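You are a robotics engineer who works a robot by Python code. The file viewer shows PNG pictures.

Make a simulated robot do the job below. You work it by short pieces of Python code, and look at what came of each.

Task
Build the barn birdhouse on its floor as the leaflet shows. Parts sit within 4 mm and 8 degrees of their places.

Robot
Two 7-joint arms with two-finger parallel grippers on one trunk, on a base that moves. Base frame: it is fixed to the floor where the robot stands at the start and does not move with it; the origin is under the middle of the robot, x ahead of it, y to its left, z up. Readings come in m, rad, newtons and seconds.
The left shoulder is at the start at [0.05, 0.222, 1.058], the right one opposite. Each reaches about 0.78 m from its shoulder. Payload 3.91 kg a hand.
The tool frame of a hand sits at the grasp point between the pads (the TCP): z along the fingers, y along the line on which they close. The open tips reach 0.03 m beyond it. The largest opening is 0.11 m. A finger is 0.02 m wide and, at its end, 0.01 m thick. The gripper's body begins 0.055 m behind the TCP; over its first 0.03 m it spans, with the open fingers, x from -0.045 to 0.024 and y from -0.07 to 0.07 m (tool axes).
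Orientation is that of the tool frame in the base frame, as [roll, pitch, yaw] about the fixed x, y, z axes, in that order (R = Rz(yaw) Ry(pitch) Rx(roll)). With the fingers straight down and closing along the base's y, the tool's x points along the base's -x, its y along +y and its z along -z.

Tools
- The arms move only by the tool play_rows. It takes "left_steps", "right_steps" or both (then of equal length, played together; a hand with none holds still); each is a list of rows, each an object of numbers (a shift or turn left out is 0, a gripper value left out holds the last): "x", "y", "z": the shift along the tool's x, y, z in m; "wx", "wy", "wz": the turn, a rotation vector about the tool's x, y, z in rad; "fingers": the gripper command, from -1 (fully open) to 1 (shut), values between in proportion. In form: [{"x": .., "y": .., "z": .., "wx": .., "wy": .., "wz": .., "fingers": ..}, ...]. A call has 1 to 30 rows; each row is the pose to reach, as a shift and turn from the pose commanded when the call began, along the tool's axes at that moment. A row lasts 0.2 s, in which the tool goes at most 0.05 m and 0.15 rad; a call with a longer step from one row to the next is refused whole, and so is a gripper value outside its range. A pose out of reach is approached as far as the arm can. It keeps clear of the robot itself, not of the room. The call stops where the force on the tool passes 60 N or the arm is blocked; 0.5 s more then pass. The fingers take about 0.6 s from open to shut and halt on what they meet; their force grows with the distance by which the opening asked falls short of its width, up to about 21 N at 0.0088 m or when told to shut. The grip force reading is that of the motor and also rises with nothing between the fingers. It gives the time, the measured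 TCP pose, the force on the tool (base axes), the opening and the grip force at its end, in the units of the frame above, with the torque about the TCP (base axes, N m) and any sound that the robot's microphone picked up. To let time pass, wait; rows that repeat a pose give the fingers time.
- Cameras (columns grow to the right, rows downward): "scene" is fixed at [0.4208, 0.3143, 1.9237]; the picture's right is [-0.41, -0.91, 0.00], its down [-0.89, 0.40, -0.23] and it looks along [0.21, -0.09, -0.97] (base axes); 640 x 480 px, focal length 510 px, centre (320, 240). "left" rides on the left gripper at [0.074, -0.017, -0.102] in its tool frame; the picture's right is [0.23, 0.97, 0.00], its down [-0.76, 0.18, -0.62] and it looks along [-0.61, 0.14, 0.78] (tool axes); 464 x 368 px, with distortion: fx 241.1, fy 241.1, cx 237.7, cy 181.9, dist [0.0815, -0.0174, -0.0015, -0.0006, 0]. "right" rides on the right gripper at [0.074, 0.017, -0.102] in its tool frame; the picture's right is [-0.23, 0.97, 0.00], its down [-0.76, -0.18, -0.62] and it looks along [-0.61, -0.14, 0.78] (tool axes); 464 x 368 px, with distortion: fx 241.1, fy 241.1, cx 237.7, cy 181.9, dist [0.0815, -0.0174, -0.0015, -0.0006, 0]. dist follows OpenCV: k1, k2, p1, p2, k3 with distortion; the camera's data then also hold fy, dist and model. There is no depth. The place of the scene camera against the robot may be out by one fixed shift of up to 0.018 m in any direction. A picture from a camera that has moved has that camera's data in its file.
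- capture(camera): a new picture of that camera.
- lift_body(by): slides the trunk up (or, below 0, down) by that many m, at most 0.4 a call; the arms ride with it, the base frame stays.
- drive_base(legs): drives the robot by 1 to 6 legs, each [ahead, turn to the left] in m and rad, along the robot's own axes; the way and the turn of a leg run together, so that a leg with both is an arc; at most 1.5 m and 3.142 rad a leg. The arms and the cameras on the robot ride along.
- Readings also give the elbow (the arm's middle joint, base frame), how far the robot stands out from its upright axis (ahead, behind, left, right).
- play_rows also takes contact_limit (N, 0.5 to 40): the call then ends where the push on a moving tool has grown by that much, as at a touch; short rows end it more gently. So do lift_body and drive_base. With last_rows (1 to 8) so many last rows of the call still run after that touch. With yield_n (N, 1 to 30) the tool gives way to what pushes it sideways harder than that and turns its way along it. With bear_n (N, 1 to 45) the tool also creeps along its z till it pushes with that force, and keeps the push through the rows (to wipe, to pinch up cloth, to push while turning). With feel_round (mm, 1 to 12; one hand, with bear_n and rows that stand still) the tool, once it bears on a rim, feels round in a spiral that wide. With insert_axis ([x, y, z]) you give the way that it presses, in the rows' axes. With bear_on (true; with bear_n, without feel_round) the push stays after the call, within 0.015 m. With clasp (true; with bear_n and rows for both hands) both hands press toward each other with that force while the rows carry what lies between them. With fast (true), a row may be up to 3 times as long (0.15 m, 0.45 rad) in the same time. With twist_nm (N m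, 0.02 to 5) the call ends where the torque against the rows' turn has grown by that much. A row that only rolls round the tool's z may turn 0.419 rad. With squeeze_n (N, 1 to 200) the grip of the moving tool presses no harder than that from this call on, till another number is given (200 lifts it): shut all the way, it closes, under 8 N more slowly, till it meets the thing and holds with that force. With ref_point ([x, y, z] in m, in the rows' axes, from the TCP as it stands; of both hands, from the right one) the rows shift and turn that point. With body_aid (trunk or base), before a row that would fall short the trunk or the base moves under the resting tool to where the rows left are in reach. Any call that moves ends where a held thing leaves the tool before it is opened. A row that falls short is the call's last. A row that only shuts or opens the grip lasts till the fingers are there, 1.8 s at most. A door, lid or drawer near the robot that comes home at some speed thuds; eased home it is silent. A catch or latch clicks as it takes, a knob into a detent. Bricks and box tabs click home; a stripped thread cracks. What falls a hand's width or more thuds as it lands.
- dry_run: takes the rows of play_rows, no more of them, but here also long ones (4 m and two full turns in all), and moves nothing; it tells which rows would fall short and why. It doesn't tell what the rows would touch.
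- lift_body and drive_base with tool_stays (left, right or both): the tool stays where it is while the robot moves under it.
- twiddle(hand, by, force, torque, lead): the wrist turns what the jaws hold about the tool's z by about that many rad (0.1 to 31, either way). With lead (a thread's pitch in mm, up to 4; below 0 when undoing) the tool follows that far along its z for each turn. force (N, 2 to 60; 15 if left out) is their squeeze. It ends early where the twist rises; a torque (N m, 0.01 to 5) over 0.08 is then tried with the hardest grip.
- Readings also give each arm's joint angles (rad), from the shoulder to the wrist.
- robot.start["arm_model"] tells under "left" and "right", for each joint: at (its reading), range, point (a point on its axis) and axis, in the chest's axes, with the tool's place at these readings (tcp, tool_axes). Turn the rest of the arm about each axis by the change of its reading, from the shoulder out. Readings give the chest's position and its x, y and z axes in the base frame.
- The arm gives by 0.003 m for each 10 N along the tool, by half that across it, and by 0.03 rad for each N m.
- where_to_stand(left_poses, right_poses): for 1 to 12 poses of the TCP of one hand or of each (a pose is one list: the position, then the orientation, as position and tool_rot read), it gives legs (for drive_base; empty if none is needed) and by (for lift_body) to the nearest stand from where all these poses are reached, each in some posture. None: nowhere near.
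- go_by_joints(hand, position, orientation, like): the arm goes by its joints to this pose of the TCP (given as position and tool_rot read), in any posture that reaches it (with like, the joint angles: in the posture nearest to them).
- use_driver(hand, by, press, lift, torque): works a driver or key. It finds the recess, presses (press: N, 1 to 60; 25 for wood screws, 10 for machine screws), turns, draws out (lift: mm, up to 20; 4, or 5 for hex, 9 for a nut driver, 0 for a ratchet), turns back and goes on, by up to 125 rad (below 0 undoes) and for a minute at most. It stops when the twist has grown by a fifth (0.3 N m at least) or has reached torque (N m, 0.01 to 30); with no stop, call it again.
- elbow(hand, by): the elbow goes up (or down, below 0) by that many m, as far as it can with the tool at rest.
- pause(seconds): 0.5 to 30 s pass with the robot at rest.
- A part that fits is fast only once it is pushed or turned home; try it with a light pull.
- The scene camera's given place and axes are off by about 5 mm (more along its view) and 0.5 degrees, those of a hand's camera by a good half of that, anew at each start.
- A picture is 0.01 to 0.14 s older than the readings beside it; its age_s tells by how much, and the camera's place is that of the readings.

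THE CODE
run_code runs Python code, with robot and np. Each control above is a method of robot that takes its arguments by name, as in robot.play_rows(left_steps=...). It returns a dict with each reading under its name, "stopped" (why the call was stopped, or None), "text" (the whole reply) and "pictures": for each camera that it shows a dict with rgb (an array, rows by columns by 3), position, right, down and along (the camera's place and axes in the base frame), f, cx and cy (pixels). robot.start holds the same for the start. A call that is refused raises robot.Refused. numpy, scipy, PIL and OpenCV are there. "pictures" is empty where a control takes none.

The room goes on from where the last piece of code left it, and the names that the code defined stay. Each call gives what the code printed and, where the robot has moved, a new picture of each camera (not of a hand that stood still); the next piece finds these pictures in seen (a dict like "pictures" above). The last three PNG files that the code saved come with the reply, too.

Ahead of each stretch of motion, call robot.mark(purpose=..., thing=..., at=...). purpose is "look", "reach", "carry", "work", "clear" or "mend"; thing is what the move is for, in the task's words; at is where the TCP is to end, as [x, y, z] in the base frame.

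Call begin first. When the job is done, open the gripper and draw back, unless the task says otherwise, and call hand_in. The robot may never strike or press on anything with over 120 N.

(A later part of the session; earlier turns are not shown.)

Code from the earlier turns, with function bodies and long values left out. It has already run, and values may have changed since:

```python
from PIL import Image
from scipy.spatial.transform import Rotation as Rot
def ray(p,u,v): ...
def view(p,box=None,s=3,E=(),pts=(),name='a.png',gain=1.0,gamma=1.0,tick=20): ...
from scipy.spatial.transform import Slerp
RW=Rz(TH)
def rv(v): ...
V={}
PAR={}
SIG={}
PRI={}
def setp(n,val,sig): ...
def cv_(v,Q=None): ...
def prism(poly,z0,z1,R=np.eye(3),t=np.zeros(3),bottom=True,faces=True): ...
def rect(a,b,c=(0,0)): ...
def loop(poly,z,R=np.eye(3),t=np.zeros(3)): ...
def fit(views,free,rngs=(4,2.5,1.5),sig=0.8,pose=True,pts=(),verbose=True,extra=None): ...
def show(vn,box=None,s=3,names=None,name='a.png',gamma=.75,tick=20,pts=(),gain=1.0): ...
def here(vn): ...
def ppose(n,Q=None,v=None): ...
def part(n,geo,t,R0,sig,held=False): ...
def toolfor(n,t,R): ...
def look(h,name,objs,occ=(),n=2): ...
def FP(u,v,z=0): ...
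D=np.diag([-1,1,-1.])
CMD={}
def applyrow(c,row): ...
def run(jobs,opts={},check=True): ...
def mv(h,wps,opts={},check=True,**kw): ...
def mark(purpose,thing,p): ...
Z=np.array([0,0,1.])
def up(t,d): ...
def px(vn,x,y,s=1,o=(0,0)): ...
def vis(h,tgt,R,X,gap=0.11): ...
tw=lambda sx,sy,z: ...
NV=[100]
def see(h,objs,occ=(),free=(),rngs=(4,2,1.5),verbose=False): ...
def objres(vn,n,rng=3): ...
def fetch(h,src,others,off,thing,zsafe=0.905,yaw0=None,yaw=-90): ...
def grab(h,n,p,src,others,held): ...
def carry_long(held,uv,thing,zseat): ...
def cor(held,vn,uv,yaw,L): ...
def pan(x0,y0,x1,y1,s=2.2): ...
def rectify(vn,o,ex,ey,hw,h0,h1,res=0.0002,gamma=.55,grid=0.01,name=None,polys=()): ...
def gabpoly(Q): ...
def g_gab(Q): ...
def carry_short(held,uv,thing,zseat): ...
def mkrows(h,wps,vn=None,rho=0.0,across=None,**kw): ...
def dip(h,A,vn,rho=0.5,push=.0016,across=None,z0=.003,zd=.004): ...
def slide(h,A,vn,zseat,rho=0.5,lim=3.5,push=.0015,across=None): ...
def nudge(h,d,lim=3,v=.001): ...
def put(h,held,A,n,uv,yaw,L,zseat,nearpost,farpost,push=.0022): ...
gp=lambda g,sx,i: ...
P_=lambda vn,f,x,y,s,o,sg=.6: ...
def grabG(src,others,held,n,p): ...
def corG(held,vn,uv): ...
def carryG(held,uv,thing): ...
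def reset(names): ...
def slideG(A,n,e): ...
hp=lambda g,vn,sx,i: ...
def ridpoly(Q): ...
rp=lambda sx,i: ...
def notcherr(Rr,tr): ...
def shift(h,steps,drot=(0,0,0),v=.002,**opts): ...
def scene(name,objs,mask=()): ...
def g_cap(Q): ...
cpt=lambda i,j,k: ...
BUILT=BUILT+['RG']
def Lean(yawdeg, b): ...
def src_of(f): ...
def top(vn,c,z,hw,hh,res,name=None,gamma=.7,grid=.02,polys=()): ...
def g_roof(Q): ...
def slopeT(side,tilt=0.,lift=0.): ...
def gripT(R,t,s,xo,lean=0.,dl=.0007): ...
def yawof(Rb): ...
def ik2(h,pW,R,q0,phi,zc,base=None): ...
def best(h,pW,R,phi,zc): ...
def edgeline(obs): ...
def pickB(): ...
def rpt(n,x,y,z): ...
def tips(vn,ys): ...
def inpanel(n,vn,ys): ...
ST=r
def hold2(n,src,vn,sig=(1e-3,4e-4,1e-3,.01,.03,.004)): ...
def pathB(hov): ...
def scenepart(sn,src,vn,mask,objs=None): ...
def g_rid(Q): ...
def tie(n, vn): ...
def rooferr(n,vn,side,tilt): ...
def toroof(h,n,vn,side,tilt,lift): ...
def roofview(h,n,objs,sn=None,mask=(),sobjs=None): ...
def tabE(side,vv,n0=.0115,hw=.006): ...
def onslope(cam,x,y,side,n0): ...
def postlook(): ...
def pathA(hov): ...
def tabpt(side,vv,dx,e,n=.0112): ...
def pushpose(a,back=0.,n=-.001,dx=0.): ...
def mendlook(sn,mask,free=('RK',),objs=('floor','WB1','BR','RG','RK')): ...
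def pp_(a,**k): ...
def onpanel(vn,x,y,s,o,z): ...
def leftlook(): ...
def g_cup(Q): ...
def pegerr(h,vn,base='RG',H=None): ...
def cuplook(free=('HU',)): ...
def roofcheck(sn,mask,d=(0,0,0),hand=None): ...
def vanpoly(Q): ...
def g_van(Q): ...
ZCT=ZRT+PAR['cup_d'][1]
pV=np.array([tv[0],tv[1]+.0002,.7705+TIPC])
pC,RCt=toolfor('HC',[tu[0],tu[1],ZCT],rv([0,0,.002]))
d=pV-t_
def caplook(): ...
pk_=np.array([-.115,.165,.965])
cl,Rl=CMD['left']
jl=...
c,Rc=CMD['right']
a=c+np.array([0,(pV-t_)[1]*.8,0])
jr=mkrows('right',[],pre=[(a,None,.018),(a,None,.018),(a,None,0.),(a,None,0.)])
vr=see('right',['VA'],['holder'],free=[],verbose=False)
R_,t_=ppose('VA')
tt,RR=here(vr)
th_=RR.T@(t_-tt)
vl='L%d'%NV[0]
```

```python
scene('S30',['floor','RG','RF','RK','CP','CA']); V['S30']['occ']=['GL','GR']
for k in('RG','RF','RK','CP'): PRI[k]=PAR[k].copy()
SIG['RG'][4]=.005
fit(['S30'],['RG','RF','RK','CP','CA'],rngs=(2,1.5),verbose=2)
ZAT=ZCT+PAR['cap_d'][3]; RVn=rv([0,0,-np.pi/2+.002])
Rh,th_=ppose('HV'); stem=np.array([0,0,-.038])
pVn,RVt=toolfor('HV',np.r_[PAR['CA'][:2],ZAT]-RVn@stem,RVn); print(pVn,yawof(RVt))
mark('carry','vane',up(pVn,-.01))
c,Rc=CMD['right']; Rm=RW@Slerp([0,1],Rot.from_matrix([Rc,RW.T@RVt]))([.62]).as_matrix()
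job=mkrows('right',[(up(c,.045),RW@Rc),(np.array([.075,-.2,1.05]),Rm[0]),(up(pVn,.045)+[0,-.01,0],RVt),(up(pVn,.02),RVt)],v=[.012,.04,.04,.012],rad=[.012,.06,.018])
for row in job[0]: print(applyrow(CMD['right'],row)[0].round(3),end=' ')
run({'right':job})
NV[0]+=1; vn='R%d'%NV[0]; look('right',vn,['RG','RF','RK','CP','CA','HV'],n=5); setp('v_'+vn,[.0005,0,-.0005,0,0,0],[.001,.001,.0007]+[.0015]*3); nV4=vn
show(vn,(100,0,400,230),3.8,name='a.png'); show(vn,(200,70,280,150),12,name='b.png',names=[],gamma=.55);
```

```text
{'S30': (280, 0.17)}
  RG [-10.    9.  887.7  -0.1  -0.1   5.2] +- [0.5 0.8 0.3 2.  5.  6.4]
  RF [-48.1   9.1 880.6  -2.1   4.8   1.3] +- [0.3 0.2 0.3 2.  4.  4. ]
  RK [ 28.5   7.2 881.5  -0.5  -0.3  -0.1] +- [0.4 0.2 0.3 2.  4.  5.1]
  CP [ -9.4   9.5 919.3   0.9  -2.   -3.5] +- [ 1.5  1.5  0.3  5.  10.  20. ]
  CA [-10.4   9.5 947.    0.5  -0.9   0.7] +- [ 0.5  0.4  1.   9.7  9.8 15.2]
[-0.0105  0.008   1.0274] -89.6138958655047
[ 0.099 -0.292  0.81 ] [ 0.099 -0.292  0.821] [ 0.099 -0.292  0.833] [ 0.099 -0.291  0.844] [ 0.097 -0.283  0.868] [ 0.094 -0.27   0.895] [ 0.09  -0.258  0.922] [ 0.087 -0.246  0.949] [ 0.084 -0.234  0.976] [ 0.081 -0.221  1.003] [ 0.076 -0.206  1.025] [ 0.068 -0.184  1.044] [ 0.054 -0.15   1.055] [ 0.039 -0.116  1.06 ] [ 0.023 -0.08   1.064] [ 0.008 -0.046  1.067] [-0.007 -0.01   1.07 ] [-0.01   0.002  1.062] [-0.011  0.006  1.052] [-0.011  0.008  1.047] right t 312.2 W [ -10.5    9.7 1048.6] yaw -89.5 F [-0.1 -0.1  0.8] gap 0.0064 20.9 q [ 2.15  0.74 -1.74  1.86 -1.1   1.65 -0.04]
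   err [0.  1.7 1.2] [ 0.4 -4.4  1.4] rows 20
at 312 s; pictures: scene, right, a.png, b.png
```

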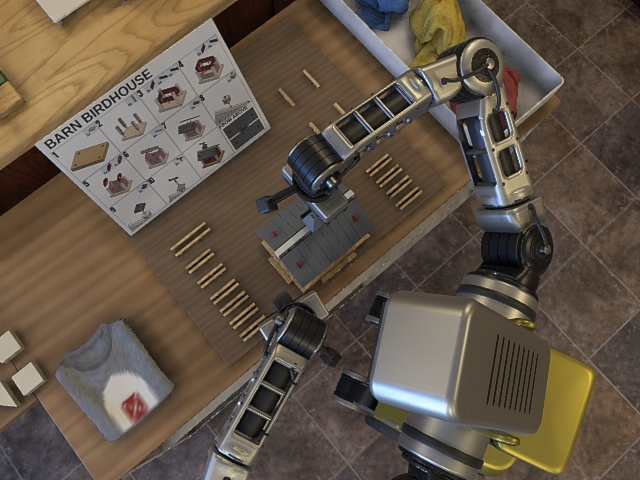

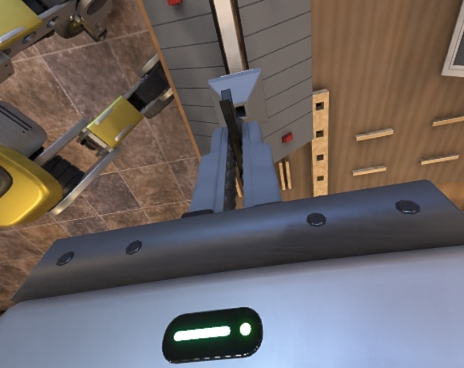

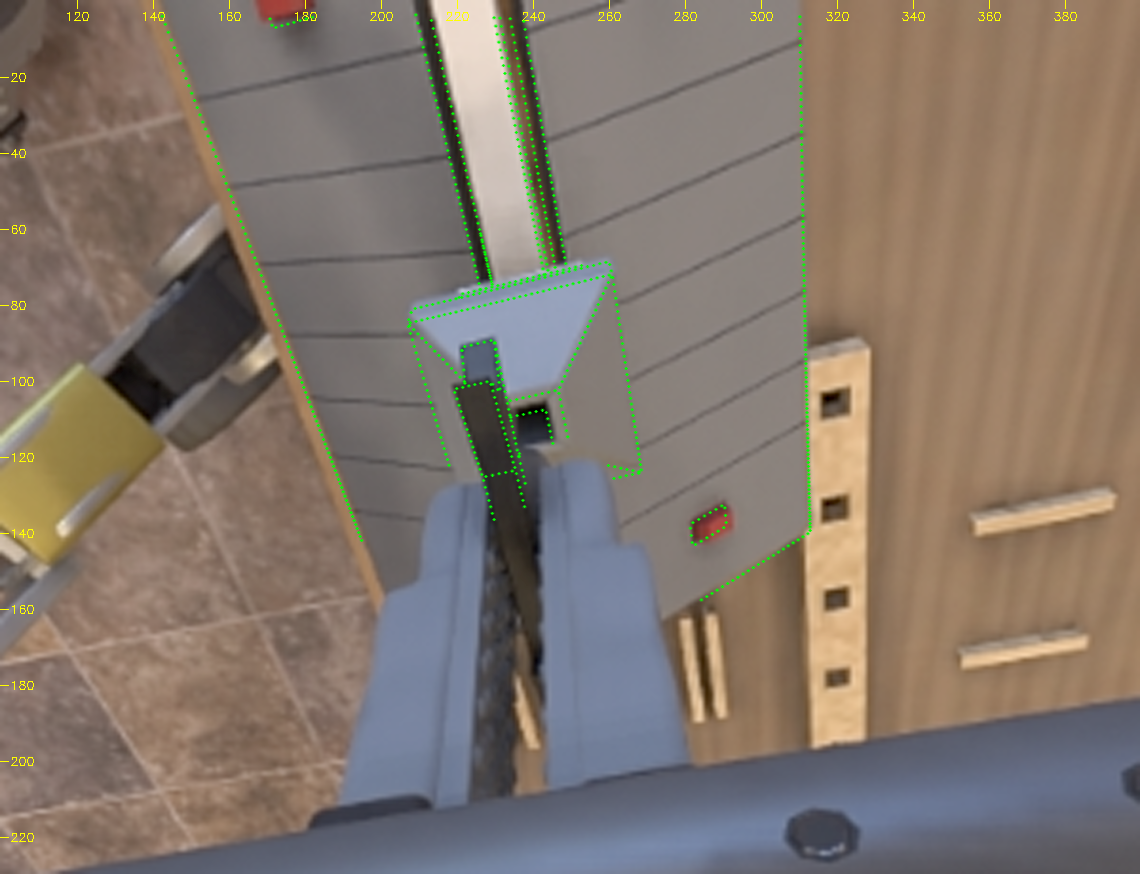

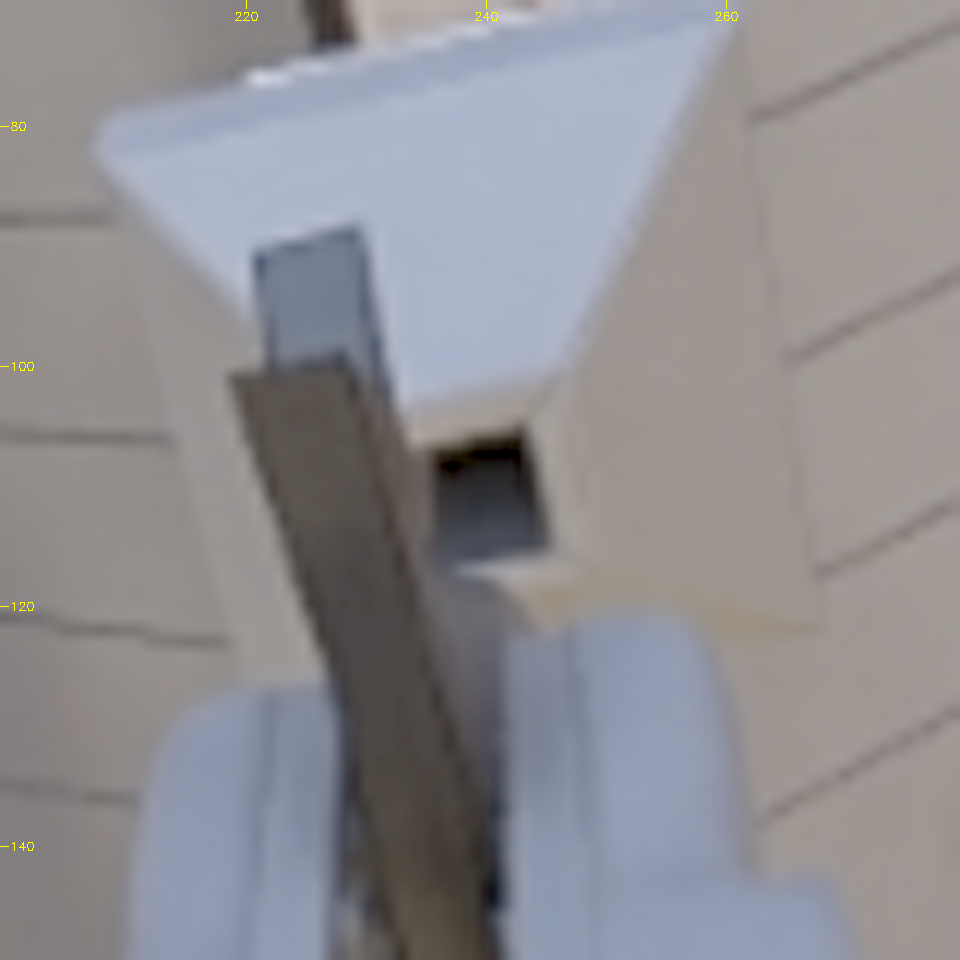

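```python
setp('cap_d',[.021,.0099,.007,.0261,.0035],[.0003,.001,.001,.001,.0003]); setp('CA',[-.0100,.0095,.9471,0,0,0],[.001,.001,.0003,.006,.006,.03])
setp('HV',[.0011,0,.0170,0,-.011,0],[.0007,.0003,.001,.006,.008,.006])
o=(200,70)
def capt(x,y): return lambda Q:(lambda R,t:t+R@np.array([x*Q['cap_d'][4],y*Q['cap_d'][4],Q['cap_d'][3]]))(*ppose('CA',Q))
pts=[P_(vn,capt(-1,1),428,450,12,o,.4),P_(vn,capt(1,1),527,424,12,o,.4),P_(vn,capt(1,-1),551,550,12,o,.4)]
fit([vn,'S30'],['CA','cap_d','HV'],rngs=(3,2,1.5),pts=pts,verbose=2)
def stemend(vn,x,y,s,o,dx):
    cam,a,b=px(vn,x,y,s,o); R,t=ppose('HV',PAR,V[vn]); d=ray(cam,a,b); s_=(-dx-(cam['position']-t)@R[:,0])/(d@R[:,0]); return ((cam['position']+s_*d-t)@R*1000).round(1)
print([stemend(vn,x,y,12,o,dx) for x,y,dx in[(478,577,.002),(478,577,.003),(512,592,.003),(535,632,-.003),(500,700,.003)]])
def vaneerr(vn,Ls=.038):
    R,t=ppose('HV',PAR,V[vn]); Rc,tc=ppose('CA'); e=t+R@[0,0,-Ls]-(tc+Rc@[0,0,PAR['cap_d'][3]]); print('stem end - hole',(e*1000).round(2),'tilt',(R[:2,2]*1000).round(1),'yaw',np.degrees(np.arctan2(R[1,0],R[0,0])).round(1),np.degrees(Rot.from_matrix(Rc).as_rotvec()).round(1)); return e
e=vaneerr(vn)
R_,t_=ppose('HV',PAR,V[vn])
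view(cv_(V[vn]),(215,90,265,140),18,E=list(prism(rect(.003,.003),-.038,-.02,R_,t_)[0])+list(loop(rect(PAR['cap_d'][4],PAR['cap_d'][4]),PAR['cap_d'][3],*ppose('CA'))[0]),name='b.png',gamma=.55);
```

```text
{'R195': (395, 0.11), 'S30': (303, 0.2)}
  CA [-10.1   9.6 947.    0.9   2.9   0.6] +- [0.2 0.2 0.3 5.5 5.3 4.4]
  cap_d [20.9 10.5  6.3 25.5  3.7] +- [0.1 0.5 0.8 0.6 0.1]
  HV [  1.3   0.   17.   -1.7 -15.7   0.4] +- [0.3 0.2 0.8 5.4 6.5 4.9]
  v_R195 [ 0.2 -1.1 -0.   0.2  0.3 -0.5] +- [0.2 0.3 0.3 1.3 1.1 1. ]
[array([ -2. ,   1.3, -38.4]), array([ -3. ,   1.5, -36. ]), array([ -3. ,   3.4, -32.9]), array([  3. ,   3.6, -40.6]), array([ -3. ,   2.7, -19.6])]
stem end - hole [-0.89  1.25 20.62] tilt [-1.3 -4.8] yaw -89.6 [0.1 0.2 0.1]
at 312 s; pictures: b.png
```

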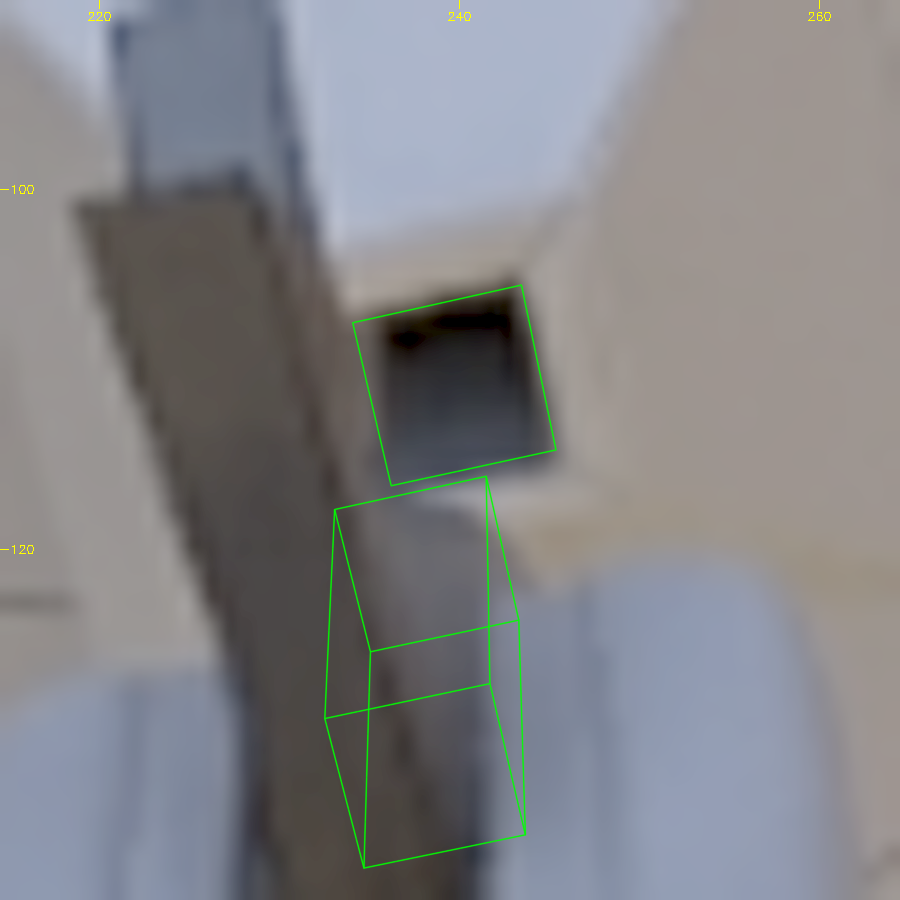

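```python
shift('right',[[.0009,-.0012,-.011],[.0009,-.0012,-.017]],v=.005)
def vanelook():
    NV[0]+=1; vn='R%d'%NV[0]; look('right',vn,['RG','RF','RK','CP','CA','HV'],n=5); setp('v_'+vn,[.0005,-.0005,-.0003,0,0,0],[.001,.001,.0007]+[.0015]*3)
    fit([vn],['HV'],rngs=(3,2,1.5),verbose=2); return vn
def vaneshow(vn):
    R_,t_=ppose('HV',PAR,V[vn])
    a=view(cv_(V[vn]),(215,90,265,140),12,E=list(prism(rect(.003,.003),-.035,-.02,R_,t_)[0])+list(loop(rect(PAR['cap_d'][4],PAR['cap_d'][4]),PAR['cap_d'][3],*ppose('CA'))[0]),name=None,gamma=.55)
    b=view(cv_(V[vn]),(215,90,265,140),12,name=None,gamma=.55); Image.fromarray(np.hstack([a,b])).save('b.png')
vn=vanelook(); nV5=vn
fit([nV4,vn,'S30'],['CA','cap_d','HV'],rngs=(2,1.5),pts=pts,verbose=2); e=vaneerr(vn); vaneshow(vn); show(vn,(170,40,320,170),7,name='a.png');
```

```text
right t 313.4 W [  -9.6    6.4 1030.3] yaw -89.5 F [-0.3 -0.8 -0.2] gap 0.0064 20.6 q [ 2.12  0.76 -1.76  1.89 -1.13  1.62 -0.04]
   err [ 0.  -0.4 -0.1] [ 2.4 -2.2  1.5] rows 4
{'R196': (400, 0.17)}
  HV [  1.3   0.   17.1  -2.2 -13.7   0.6] +- [0.3 0.2 0.8 5.4 4.2 5. ]
  v_R196 [ 0.8 -0.1  0.6  0.4 -0.  -0.5] +- [0.1 0.1 0.3 1.1 0.8 1. ]
{'R195': (409, 0.1), 'R196': (397, 0.16), 'S30': (298, 0.2)}
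  CA [-10.1   9.6 947.    1.5   3.2  -1.8] +- [0.1 0.2 0.3 5.3 4.8 3.3]
  cap_d [20.8 10.7  6.7 25.5  3.7] +- [0.1 0.4 0.1 0.5 0.1]
  HV [  1.3   0.   17.1  -3.3 -15.6   0.3] +- [0.3 0.1 0.7 5.  3.9 4.5]
  v_R195 [ 0.2 -1.1 -0.   0.3  0.4 -0.5] +- [0.2 0.2 0.3 1.2 1.  1. ]
  v_R196 [ 0.8 -0.1  0.5  0.1  0.3 -0.4] +- [0.1 0.2 0.3 1.2 1.  1. ]
stem end - hole [ 1.13 -1.5   2.81] tilt [-1.5 -5.6] yaw -89.6 [0.1 0.2 0. ]
at 313 s; pictures: scene, right, b.png, a.png
```

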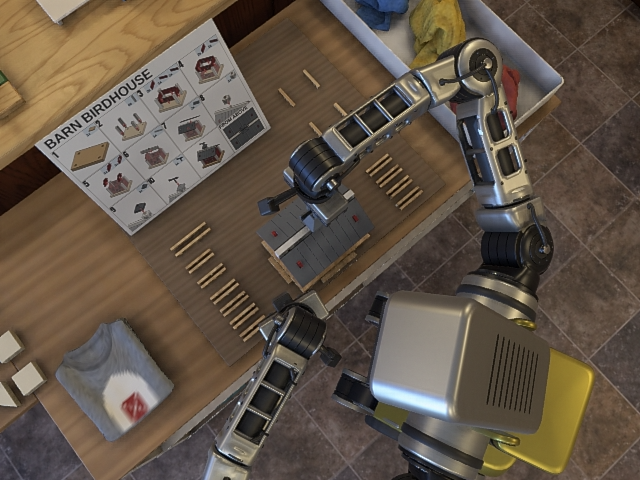

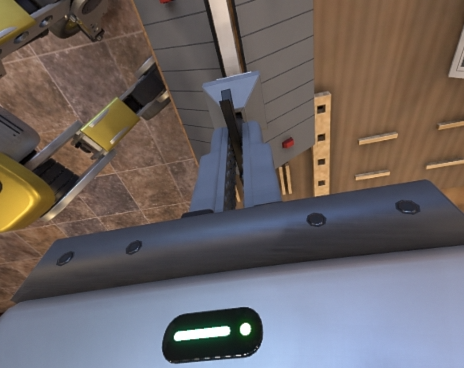

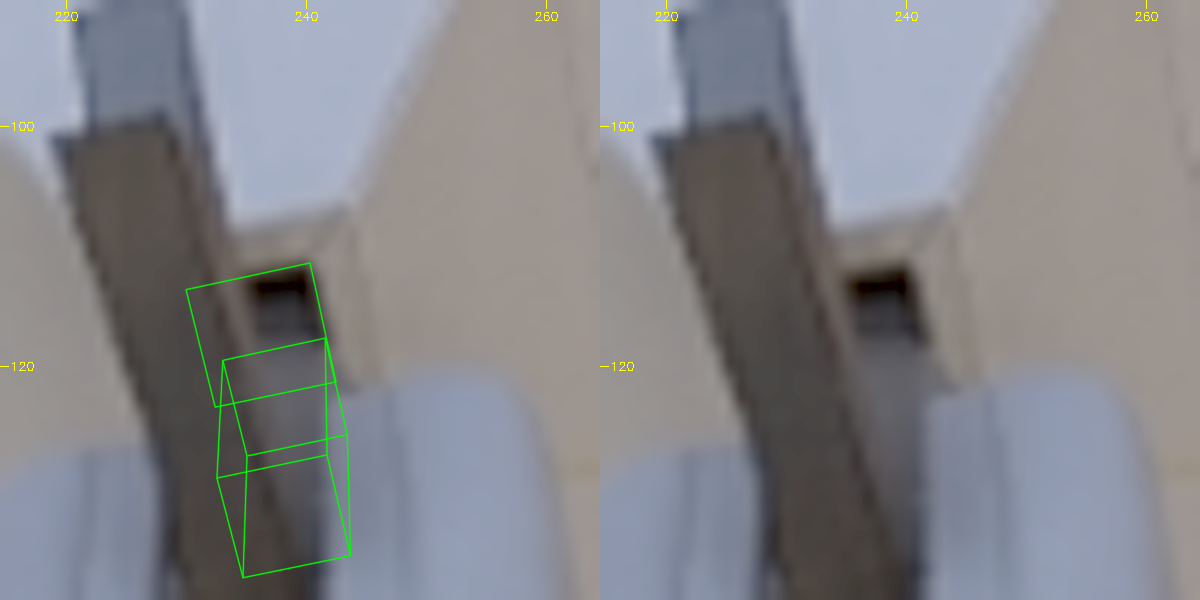

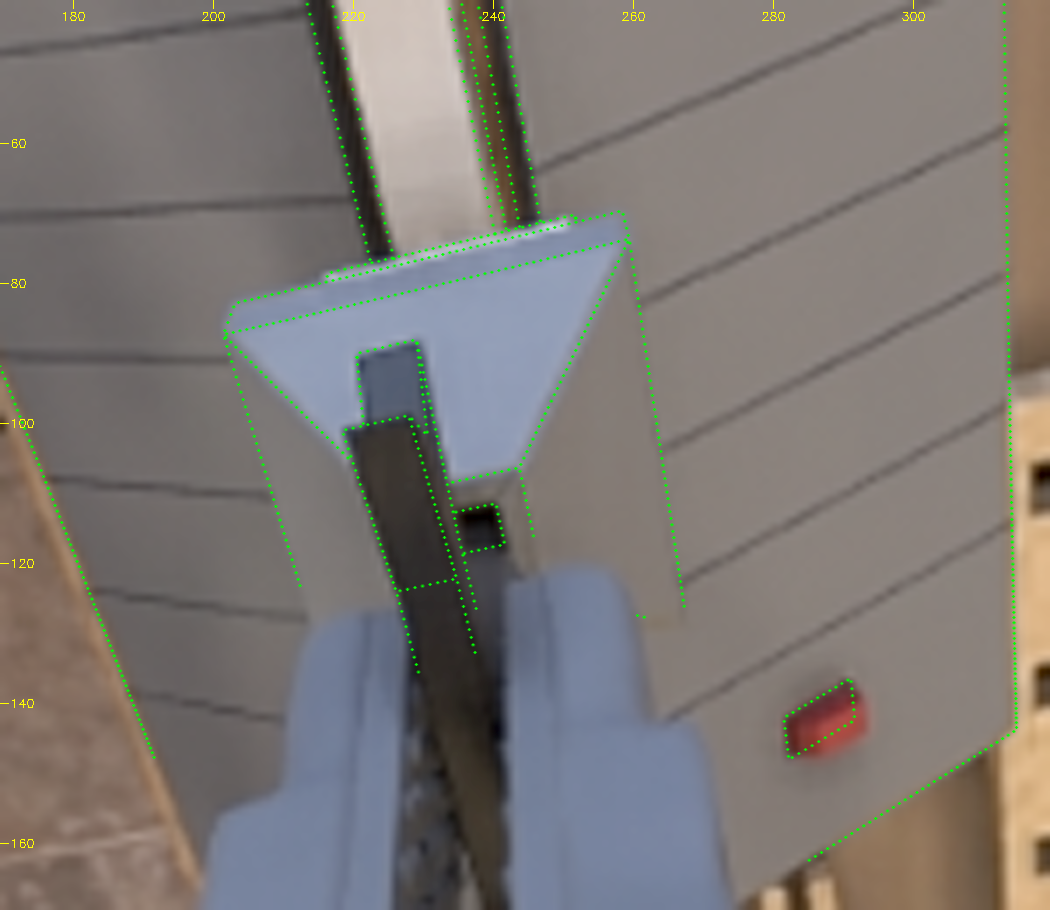

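```python
import inspect
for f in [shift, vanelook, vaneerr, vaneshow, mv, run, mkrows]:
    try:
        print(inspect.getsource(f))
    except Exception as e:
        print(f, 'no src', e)
print(CMD)
vn=vanelook(); print(vaneerr(vn)); vaneshow(vn)
```

```text
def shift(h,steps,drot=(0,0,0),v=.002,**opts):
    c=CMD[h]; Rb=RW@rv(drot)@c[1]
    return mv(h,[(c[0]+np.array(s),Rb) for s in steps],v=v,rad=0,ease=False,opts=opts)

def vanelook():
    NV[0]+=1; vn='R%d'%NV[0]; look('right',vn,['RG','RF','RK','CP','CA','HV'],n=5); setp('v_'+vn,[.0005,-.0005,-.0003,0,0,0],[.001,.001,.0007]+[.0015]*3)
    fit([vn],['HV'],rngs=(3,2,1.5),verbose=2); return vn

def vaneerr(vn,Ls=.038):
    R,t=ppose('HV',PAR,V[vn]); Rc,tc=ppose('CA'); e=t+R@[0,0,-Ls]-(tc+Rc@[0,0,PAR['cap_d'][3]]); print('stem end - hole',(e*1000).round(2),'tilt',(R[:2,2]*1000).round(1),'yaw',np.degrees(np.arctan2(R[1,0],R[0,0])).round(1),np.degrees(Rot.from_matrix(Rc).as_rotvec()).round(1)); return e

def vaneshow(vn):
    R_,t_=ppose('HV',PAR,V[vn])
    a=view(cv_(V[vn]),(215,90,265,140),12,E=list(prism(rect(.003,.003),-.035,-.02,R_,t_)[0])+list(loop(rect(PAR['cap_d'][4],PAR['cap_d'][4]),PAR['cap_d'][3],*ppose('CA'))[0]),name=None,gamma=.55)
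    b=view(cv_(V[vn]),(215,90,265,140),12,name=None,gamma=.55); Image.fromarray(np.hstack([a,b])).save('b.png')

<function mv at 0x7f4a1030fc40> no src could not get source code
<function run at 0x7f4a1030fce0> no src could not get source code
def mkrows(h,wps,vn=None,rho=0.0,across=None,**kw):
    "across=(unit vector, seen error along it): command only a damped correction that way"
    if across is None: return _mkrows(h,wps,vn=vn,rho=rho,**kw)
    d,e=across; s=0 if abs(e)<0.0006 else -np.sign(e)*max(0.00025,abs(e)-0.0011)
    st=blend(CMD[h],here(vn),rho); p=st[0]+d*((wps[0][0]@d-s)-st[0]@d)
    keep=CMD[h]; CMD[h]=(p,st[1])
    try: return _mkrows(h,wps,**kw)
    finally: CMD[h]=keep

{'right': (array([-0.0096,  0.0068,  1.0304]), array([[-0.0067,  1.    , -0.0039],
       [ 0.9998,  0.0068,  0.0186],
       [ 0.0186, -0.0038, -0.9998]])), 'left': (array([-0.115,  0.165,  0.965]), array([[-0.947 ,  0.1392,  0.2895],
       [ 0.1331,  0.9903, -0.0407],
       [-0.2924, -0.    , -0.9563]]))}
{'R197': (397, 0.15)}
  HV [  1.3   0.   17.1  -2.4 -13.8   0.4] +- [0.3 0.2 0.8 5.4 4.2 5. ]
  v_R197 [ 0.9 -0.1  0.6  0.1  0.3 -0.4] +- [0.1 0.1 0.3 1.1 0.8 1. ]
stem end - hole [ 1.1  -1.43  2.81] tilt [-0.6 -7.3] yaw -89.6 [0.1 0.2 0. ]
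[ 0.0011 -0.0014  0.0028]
at 313 s; pictures: b.png
```

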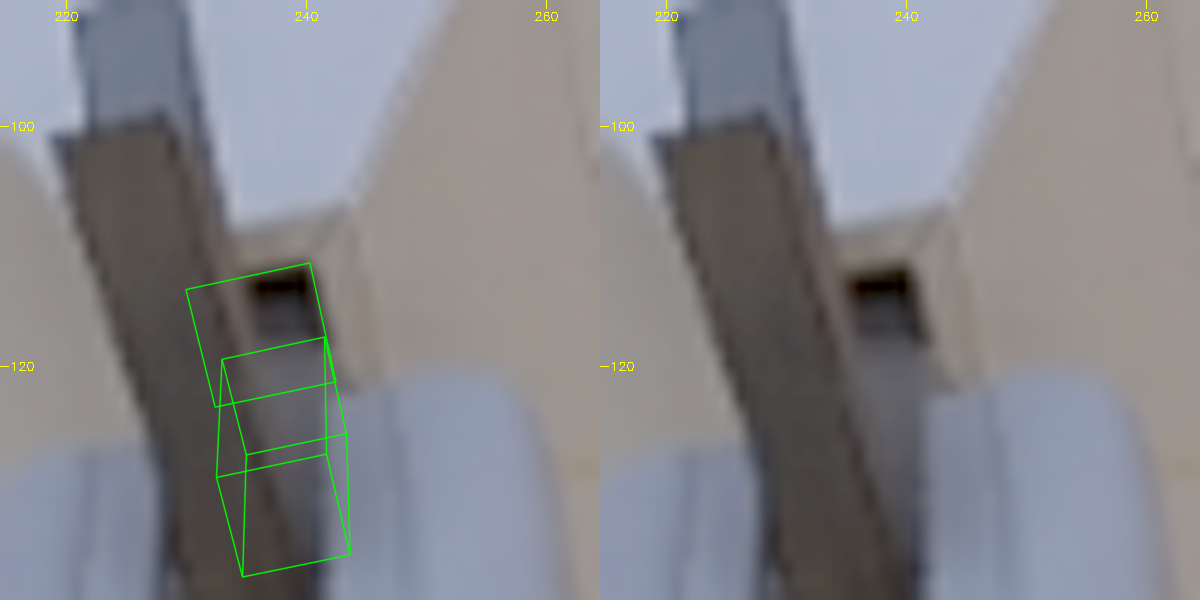

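```python
mark('carry','vane',CMD['right'][0]+np.array([-.0006,.0008,-.012]))
r=shift('right',[(-.0006,.0008,0)],v=.002)
vn=vanelook(); print(vaneerr(vn)); vaneshow(vn)
```

```text
right t 313.8 W [ -10.1    7.3 1031.3] yaw -89.6 F [ 0.1 -0.8  0.6] gap 0.0064 21.0 q [ 2.12  0.76 -1.76  1.89 -1.13  1.61 -0.03]
   err [ 0.2 -0.3  0.9] [ 0.4 -1.2 -0.5] rows 1
{'R198': (394, 0.15)}
  HV [  1.3   0.   17.   -2.3 -13.6   0.8] +- [0.3 0.2 0.8 5.4 4.3 5. ]
  v_R198 [ 0.7 -0.8 -0.4  0.7  0.1 -0.1] +- [0.1 0.1 0.3 1.1 0.8 1. ]
stem end - hole [ 1.03 -1.17  2.68] tilt [-0.2 -7.8] yaw -89.6 [0.1 0.2 0. ]
[ 0.001  -0.0012  0.0027]
at 314 s; pictures: scene, b.png
```

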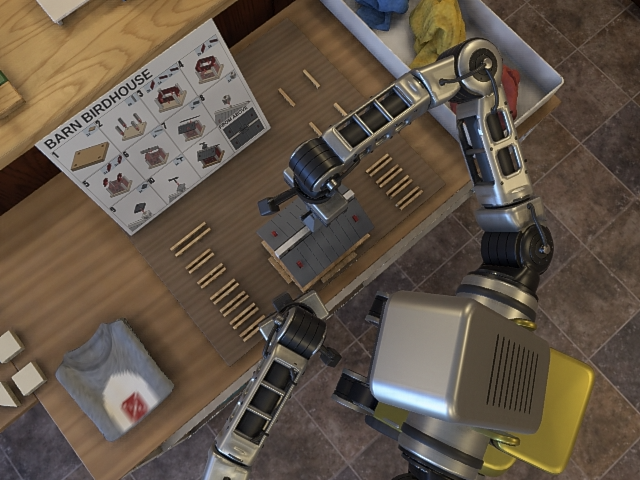

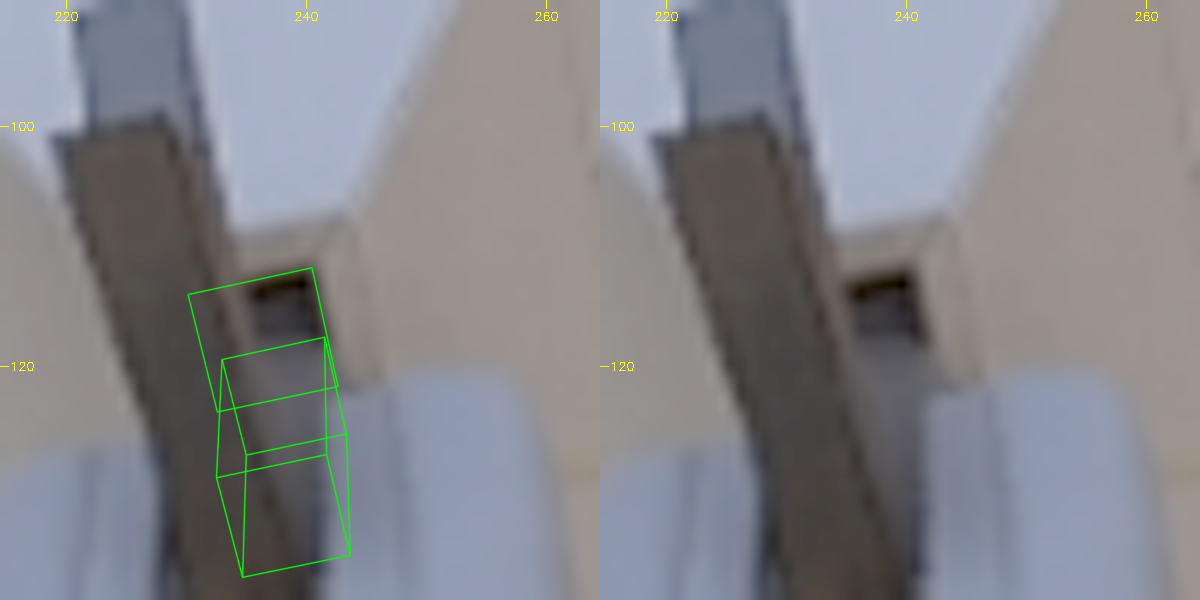

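```python
r=shift('right',[(-.0007,.0008,-.001)],v=.002)
vn=vanelook(); print(vaneerr(vn)); vaneshow(vn)
```

```text
right t 314.3 W [ -11.7    8.5 1029. ] yaw -89.6 F [0.  0.5 2.3] gap 0.0064 20.9 q [ 2.12  0.76 -1.76  1.9  -1.13  1.61 -0.03]
   err [-0.8  0.1 -0.4] [ 0.4 -3.2 -0.5] rows 1
{'R199': (392, 0.12)}
  HV [  1.3   0.   17.2  -2.4 -10.2   0.6] +- [0.3 0.2 0.8 5.4 4.3 5. ]
  v_R199 [ 1.3 -1.5  0.1  1.1  1.3  0.5] +- [0.1 0.1 0.2 1.  0.8 1. ]
stem end - hole [-0.23 -0.11  1.61] tilt [ -0.2 -11.3] yaw -89.6 [0.1 0.2 0. ]
[-0.0002 -0.0001  0.0016]
at 314 s; pictures: scene, b.png
```

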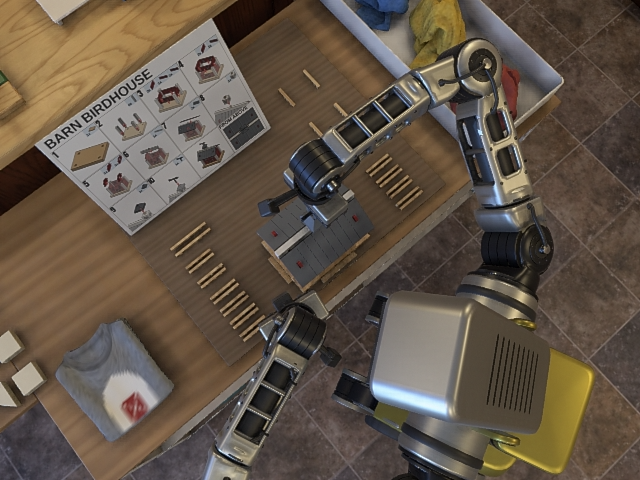

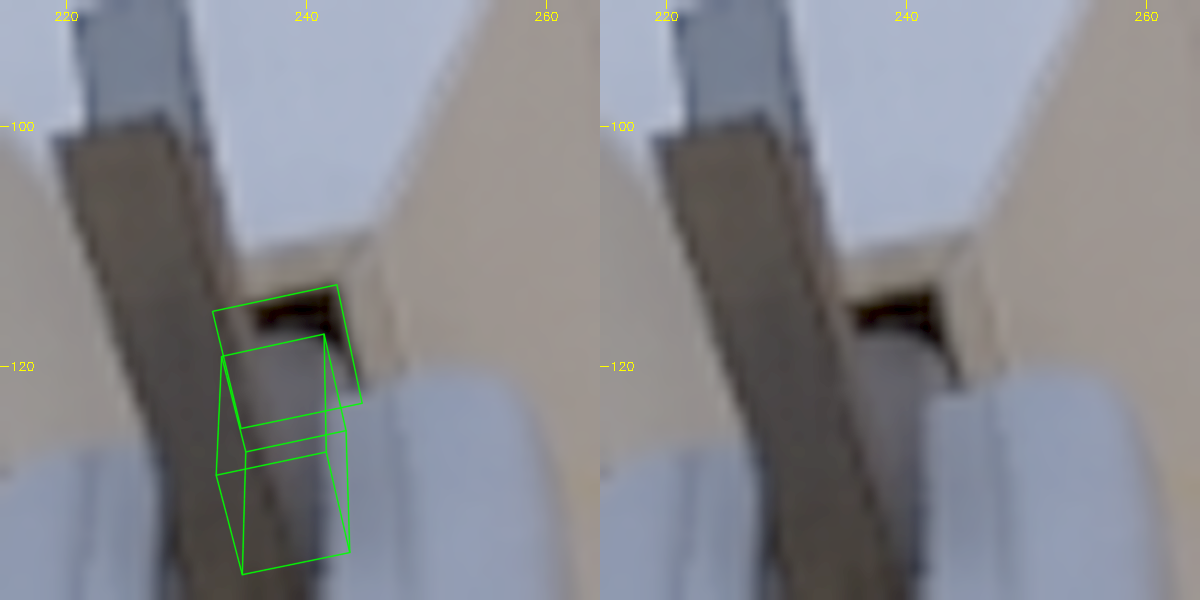

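```python
r=shift('right',[(0,0,-.008)],v=.002,contact_limit=2.5)
print(r['stopped'])
vn=vanelook(); print(vaneerr(vn)); 
a=view(cv_(V[vn]),(200,80,290,170),8,name=None,gamma=.55); Image.fromarray(a).save('b.png')
```

```text
right t 315.8 W [ -12.2    8.8 1020.5] yaw -89.6 F [-0.3 -0.3  0.5] gap 0.0064 21.3 q [ 2.13  0.76 -1.79  1.91 -1.14  1.58 -0.03]
   err [-1.3  0.3 -0.9] [ 3.4 -2.2  0.5] rows 5
None
{'R200': (384, 0.19)}
  HV [  1.3   0.   17.   -1.  -15.7   1.1] +- [0.3 0.2 0.8 5.4 6.3 4.9]
  v_R200 [ 1.4 -0.2  0.1 -1.8  0.6  0.7] +- [0.1 0.1 0.2 1.1 0.9 1. ]
stem end - hole [ 0.2   1.32 -6.52] tilt [ 0.7 -4.4] yaw -89.6 [0.1 0.2 0. ]
[ 0.0002  0.0013 -0.0065]
at 316 s; pictures: scene, right, b.png
```

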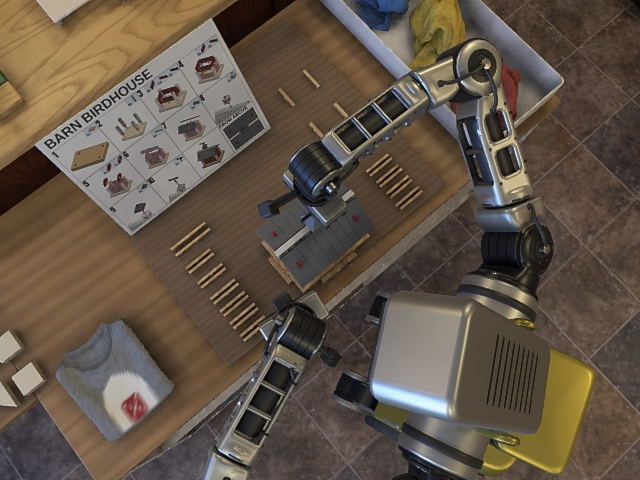

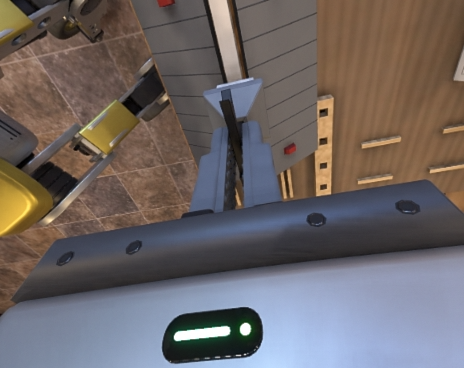

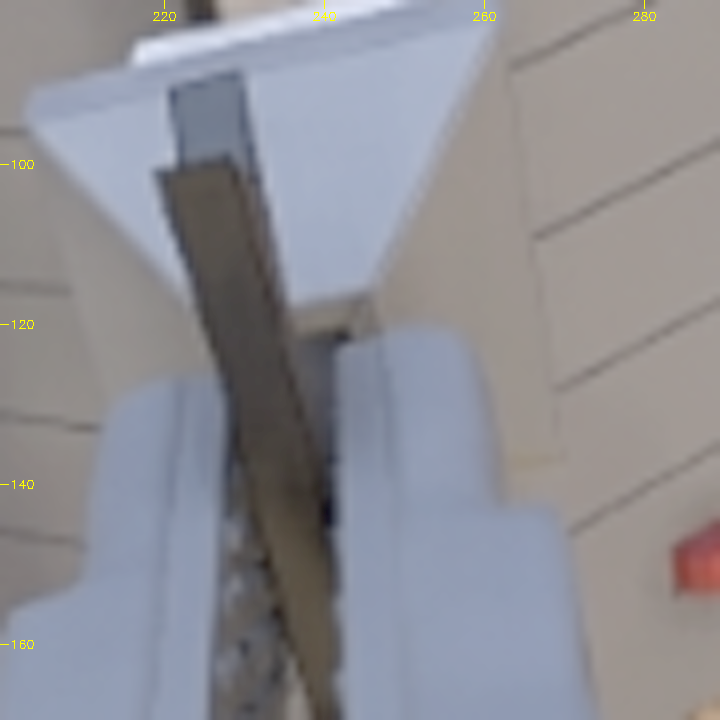

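```python
r=shift('right',[(.0003,-.0004,-.012)],v=.002,contact_limit=2.5)
print(r['stopped'])
vn=vanelook(); print(vaneerr(vn)); 
a=view(cv_(V[vn]),(200,80,290,170),8,name=None,gamma=.55); Image.fromarray(a).save('b.png')
```

```text
right t 317.5 W [ -10.4    8.  1015.3] yaw -89.6 F [-0.2  0.1  0. ] gap 0.0064 21.0 q [ 2.11  0.76 -1.8   1.92 -1.15  1.57 -0.03]
  !! ["stopped in row 6 (right hand): the force on the tool changed by as much as was asked; the commanded pose now lies on the row's line, as far along as the tool got"]
   err [ 0.4 -0.2  0.1] [ 3.4 -2.2  0.5] rows 7
stopped in row 6 (right hand): the force on the tool changed by as much as was asked; the commanded pose now lies on the row's line, as far along as the tool got
{'R201': (419, 0.25)}
  HV [  1.4   0.1  17.1  -0.9 -11.4   1.7] +- [0.3 0.2 0.8 5.4 7.7 5. ]
  v_R201 [ 0.1  0.6 -0.6 -2.  -0.2  1. ] +- [0.1 0.1 0.2 1.  0.9 1. ]
stem end - hole [  0.24   0.99 -13.48] tilt [-0.4 -8.2] yaw -89.6 [0.1 0.2 0. ]
[ 0.0002  0.001  -0.0135]
at 317 s; pictures: scene, right, b.png
```

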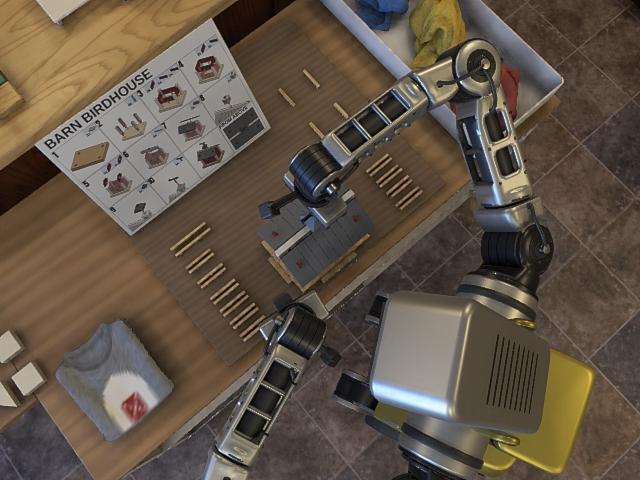

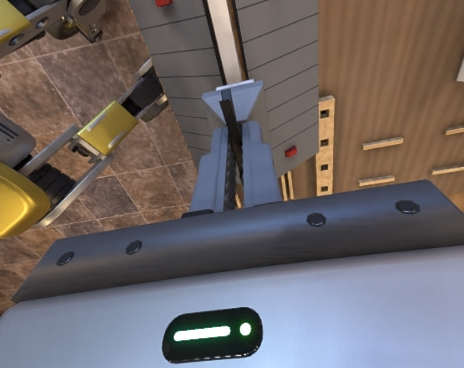

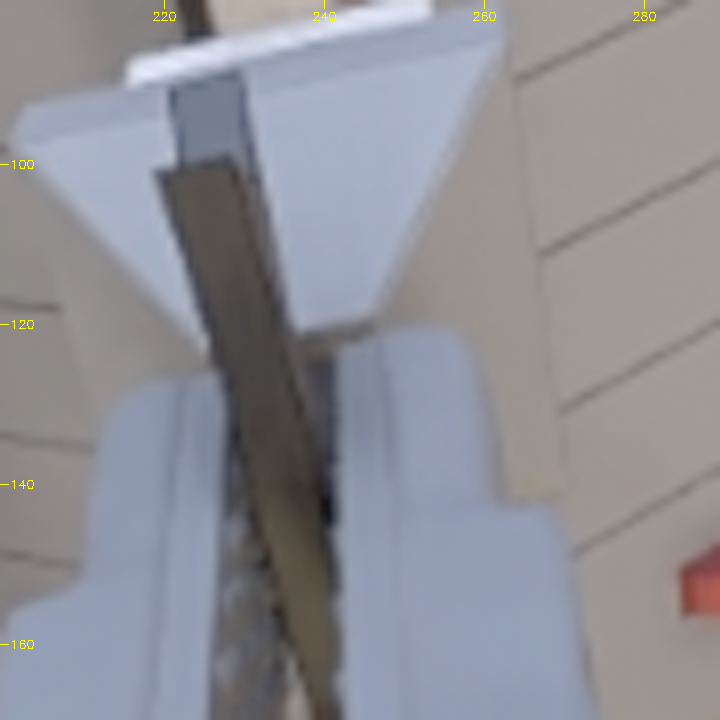

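```python
print(r['text'][:1500])
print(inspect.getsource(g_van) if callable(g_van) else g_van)
print({k:np.round(np.array(PAR[k])*1000,1) for k in PAR if k.startswith(('van','cap','cup'))})
look('left','nL5',['RG','RF','RK','CP','CA'],n=5)
a=view(cv_(V['nL5']),(0,0,464,368),2.5,name=None,gamma=.7); Image.fromarray(a).save('a.png')
```

```text
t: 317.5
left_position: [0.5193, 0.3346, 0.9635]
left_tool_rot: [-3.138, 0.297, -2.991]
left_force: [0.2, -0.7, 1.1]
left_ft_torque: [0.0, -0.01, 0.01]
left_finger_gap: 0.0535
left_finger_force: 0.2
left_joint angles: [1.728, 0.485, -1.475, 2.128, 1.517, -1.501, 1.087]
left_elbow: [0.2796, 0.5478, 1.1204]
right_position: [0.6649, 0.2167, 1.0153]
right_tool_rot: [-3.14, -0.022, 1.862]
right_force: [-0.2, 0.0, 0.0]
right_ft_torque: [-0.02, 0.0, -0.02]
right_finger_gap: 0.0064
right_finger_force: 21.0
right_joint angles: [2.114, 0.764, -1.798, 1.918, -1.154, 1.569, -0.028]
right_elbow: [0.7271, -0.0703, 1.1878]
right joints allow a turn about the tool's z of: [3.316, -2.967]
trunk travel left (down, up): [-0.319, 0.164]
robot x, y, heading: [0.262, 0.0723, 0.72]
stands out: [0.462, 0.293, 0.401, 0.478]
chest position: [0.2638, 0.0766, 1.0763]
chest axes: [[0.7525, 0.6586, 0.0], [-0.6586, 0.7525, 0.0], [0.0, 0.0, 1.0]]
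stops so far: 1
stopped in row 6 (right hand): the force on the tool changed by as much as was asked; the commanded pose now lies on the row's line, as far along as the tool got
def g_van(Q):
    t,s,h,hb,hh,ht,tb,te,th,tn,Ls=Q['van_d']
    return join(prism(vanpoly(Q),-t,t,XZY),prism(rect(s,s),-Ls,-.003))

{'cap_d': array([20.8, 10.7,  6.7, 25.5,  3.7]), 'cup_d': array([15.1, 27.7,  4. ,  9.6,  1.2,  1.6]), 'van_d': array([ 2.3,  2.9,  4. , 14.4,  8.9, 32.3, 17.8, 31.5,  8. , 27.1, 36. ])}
at 317 s; pictures: a.png
```

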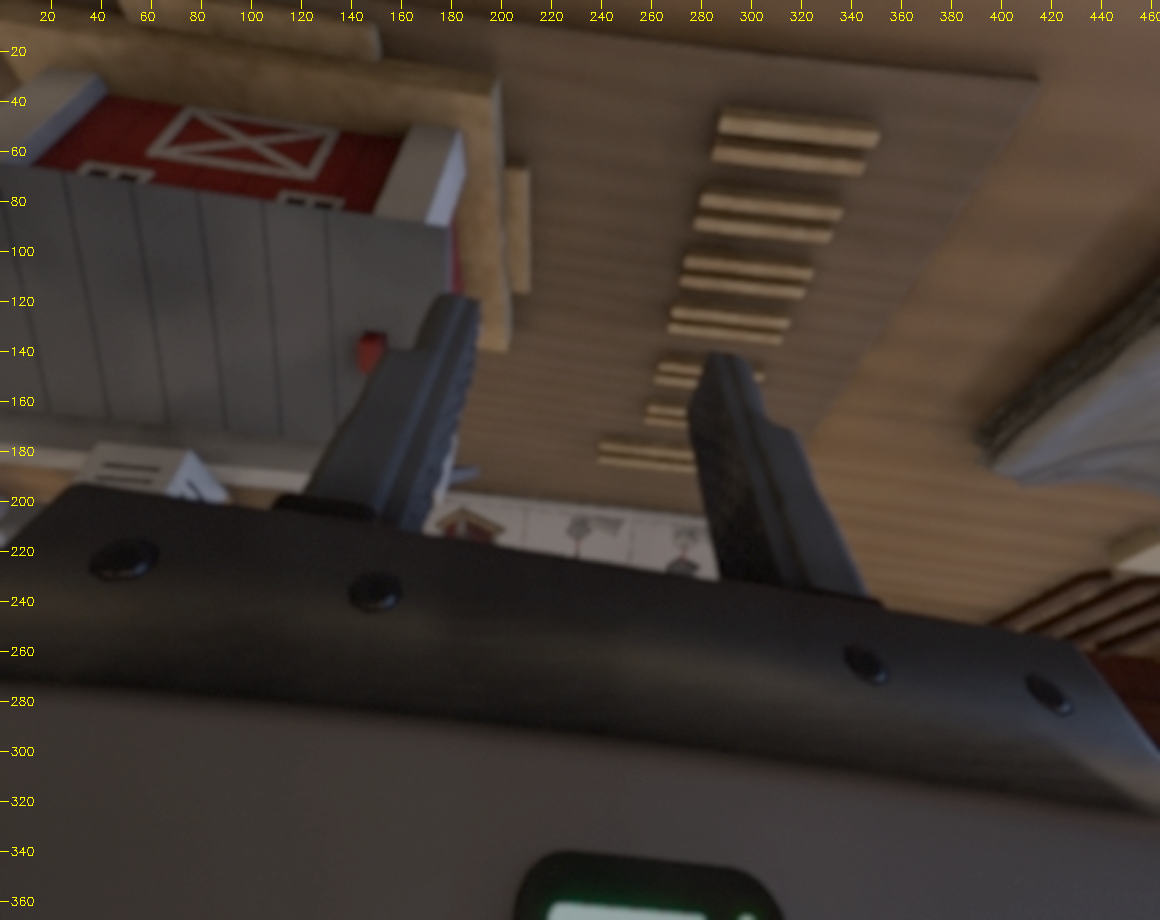

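```python
c=CMD['right']; Rb=RW@c[1]; p=c[0].copy()
Rv0,tv0=ppose('HV',PAR,V[vn]); print('vane before release',(tv0*1000).round(1))
mark('clear','vane',up(p,.05))
r=mv('right',[(up(p,.05),Rb,.04)],pre=[(p,Rb,.026)],v=.012)
print(r['stopped'])
look('right','R202',['RG','RF','RK','CP','CA'],n=5)
a=view(cv_(V['R202']),(150,60,320,220),6,name=None,gamma=.6); Image.fromarray(a).save('b.png')
```

```text
vane before release [ -9.8  10.2 997. ]
right t 319.9 W [ -12.4    9.5 1064.8] yaw -89.6 F [ 0.4 -0.6 -0.2] gap 0.0397 0.0 q [ 2.18  0.74 -1.73  1.83 -1.07  1.68 -0.05]
   err [-1.7  1.3 -0.4] [ 3.4 -3.2  0.5] rows 7
None
at 320 s; pictures: scene, right, b.png
```

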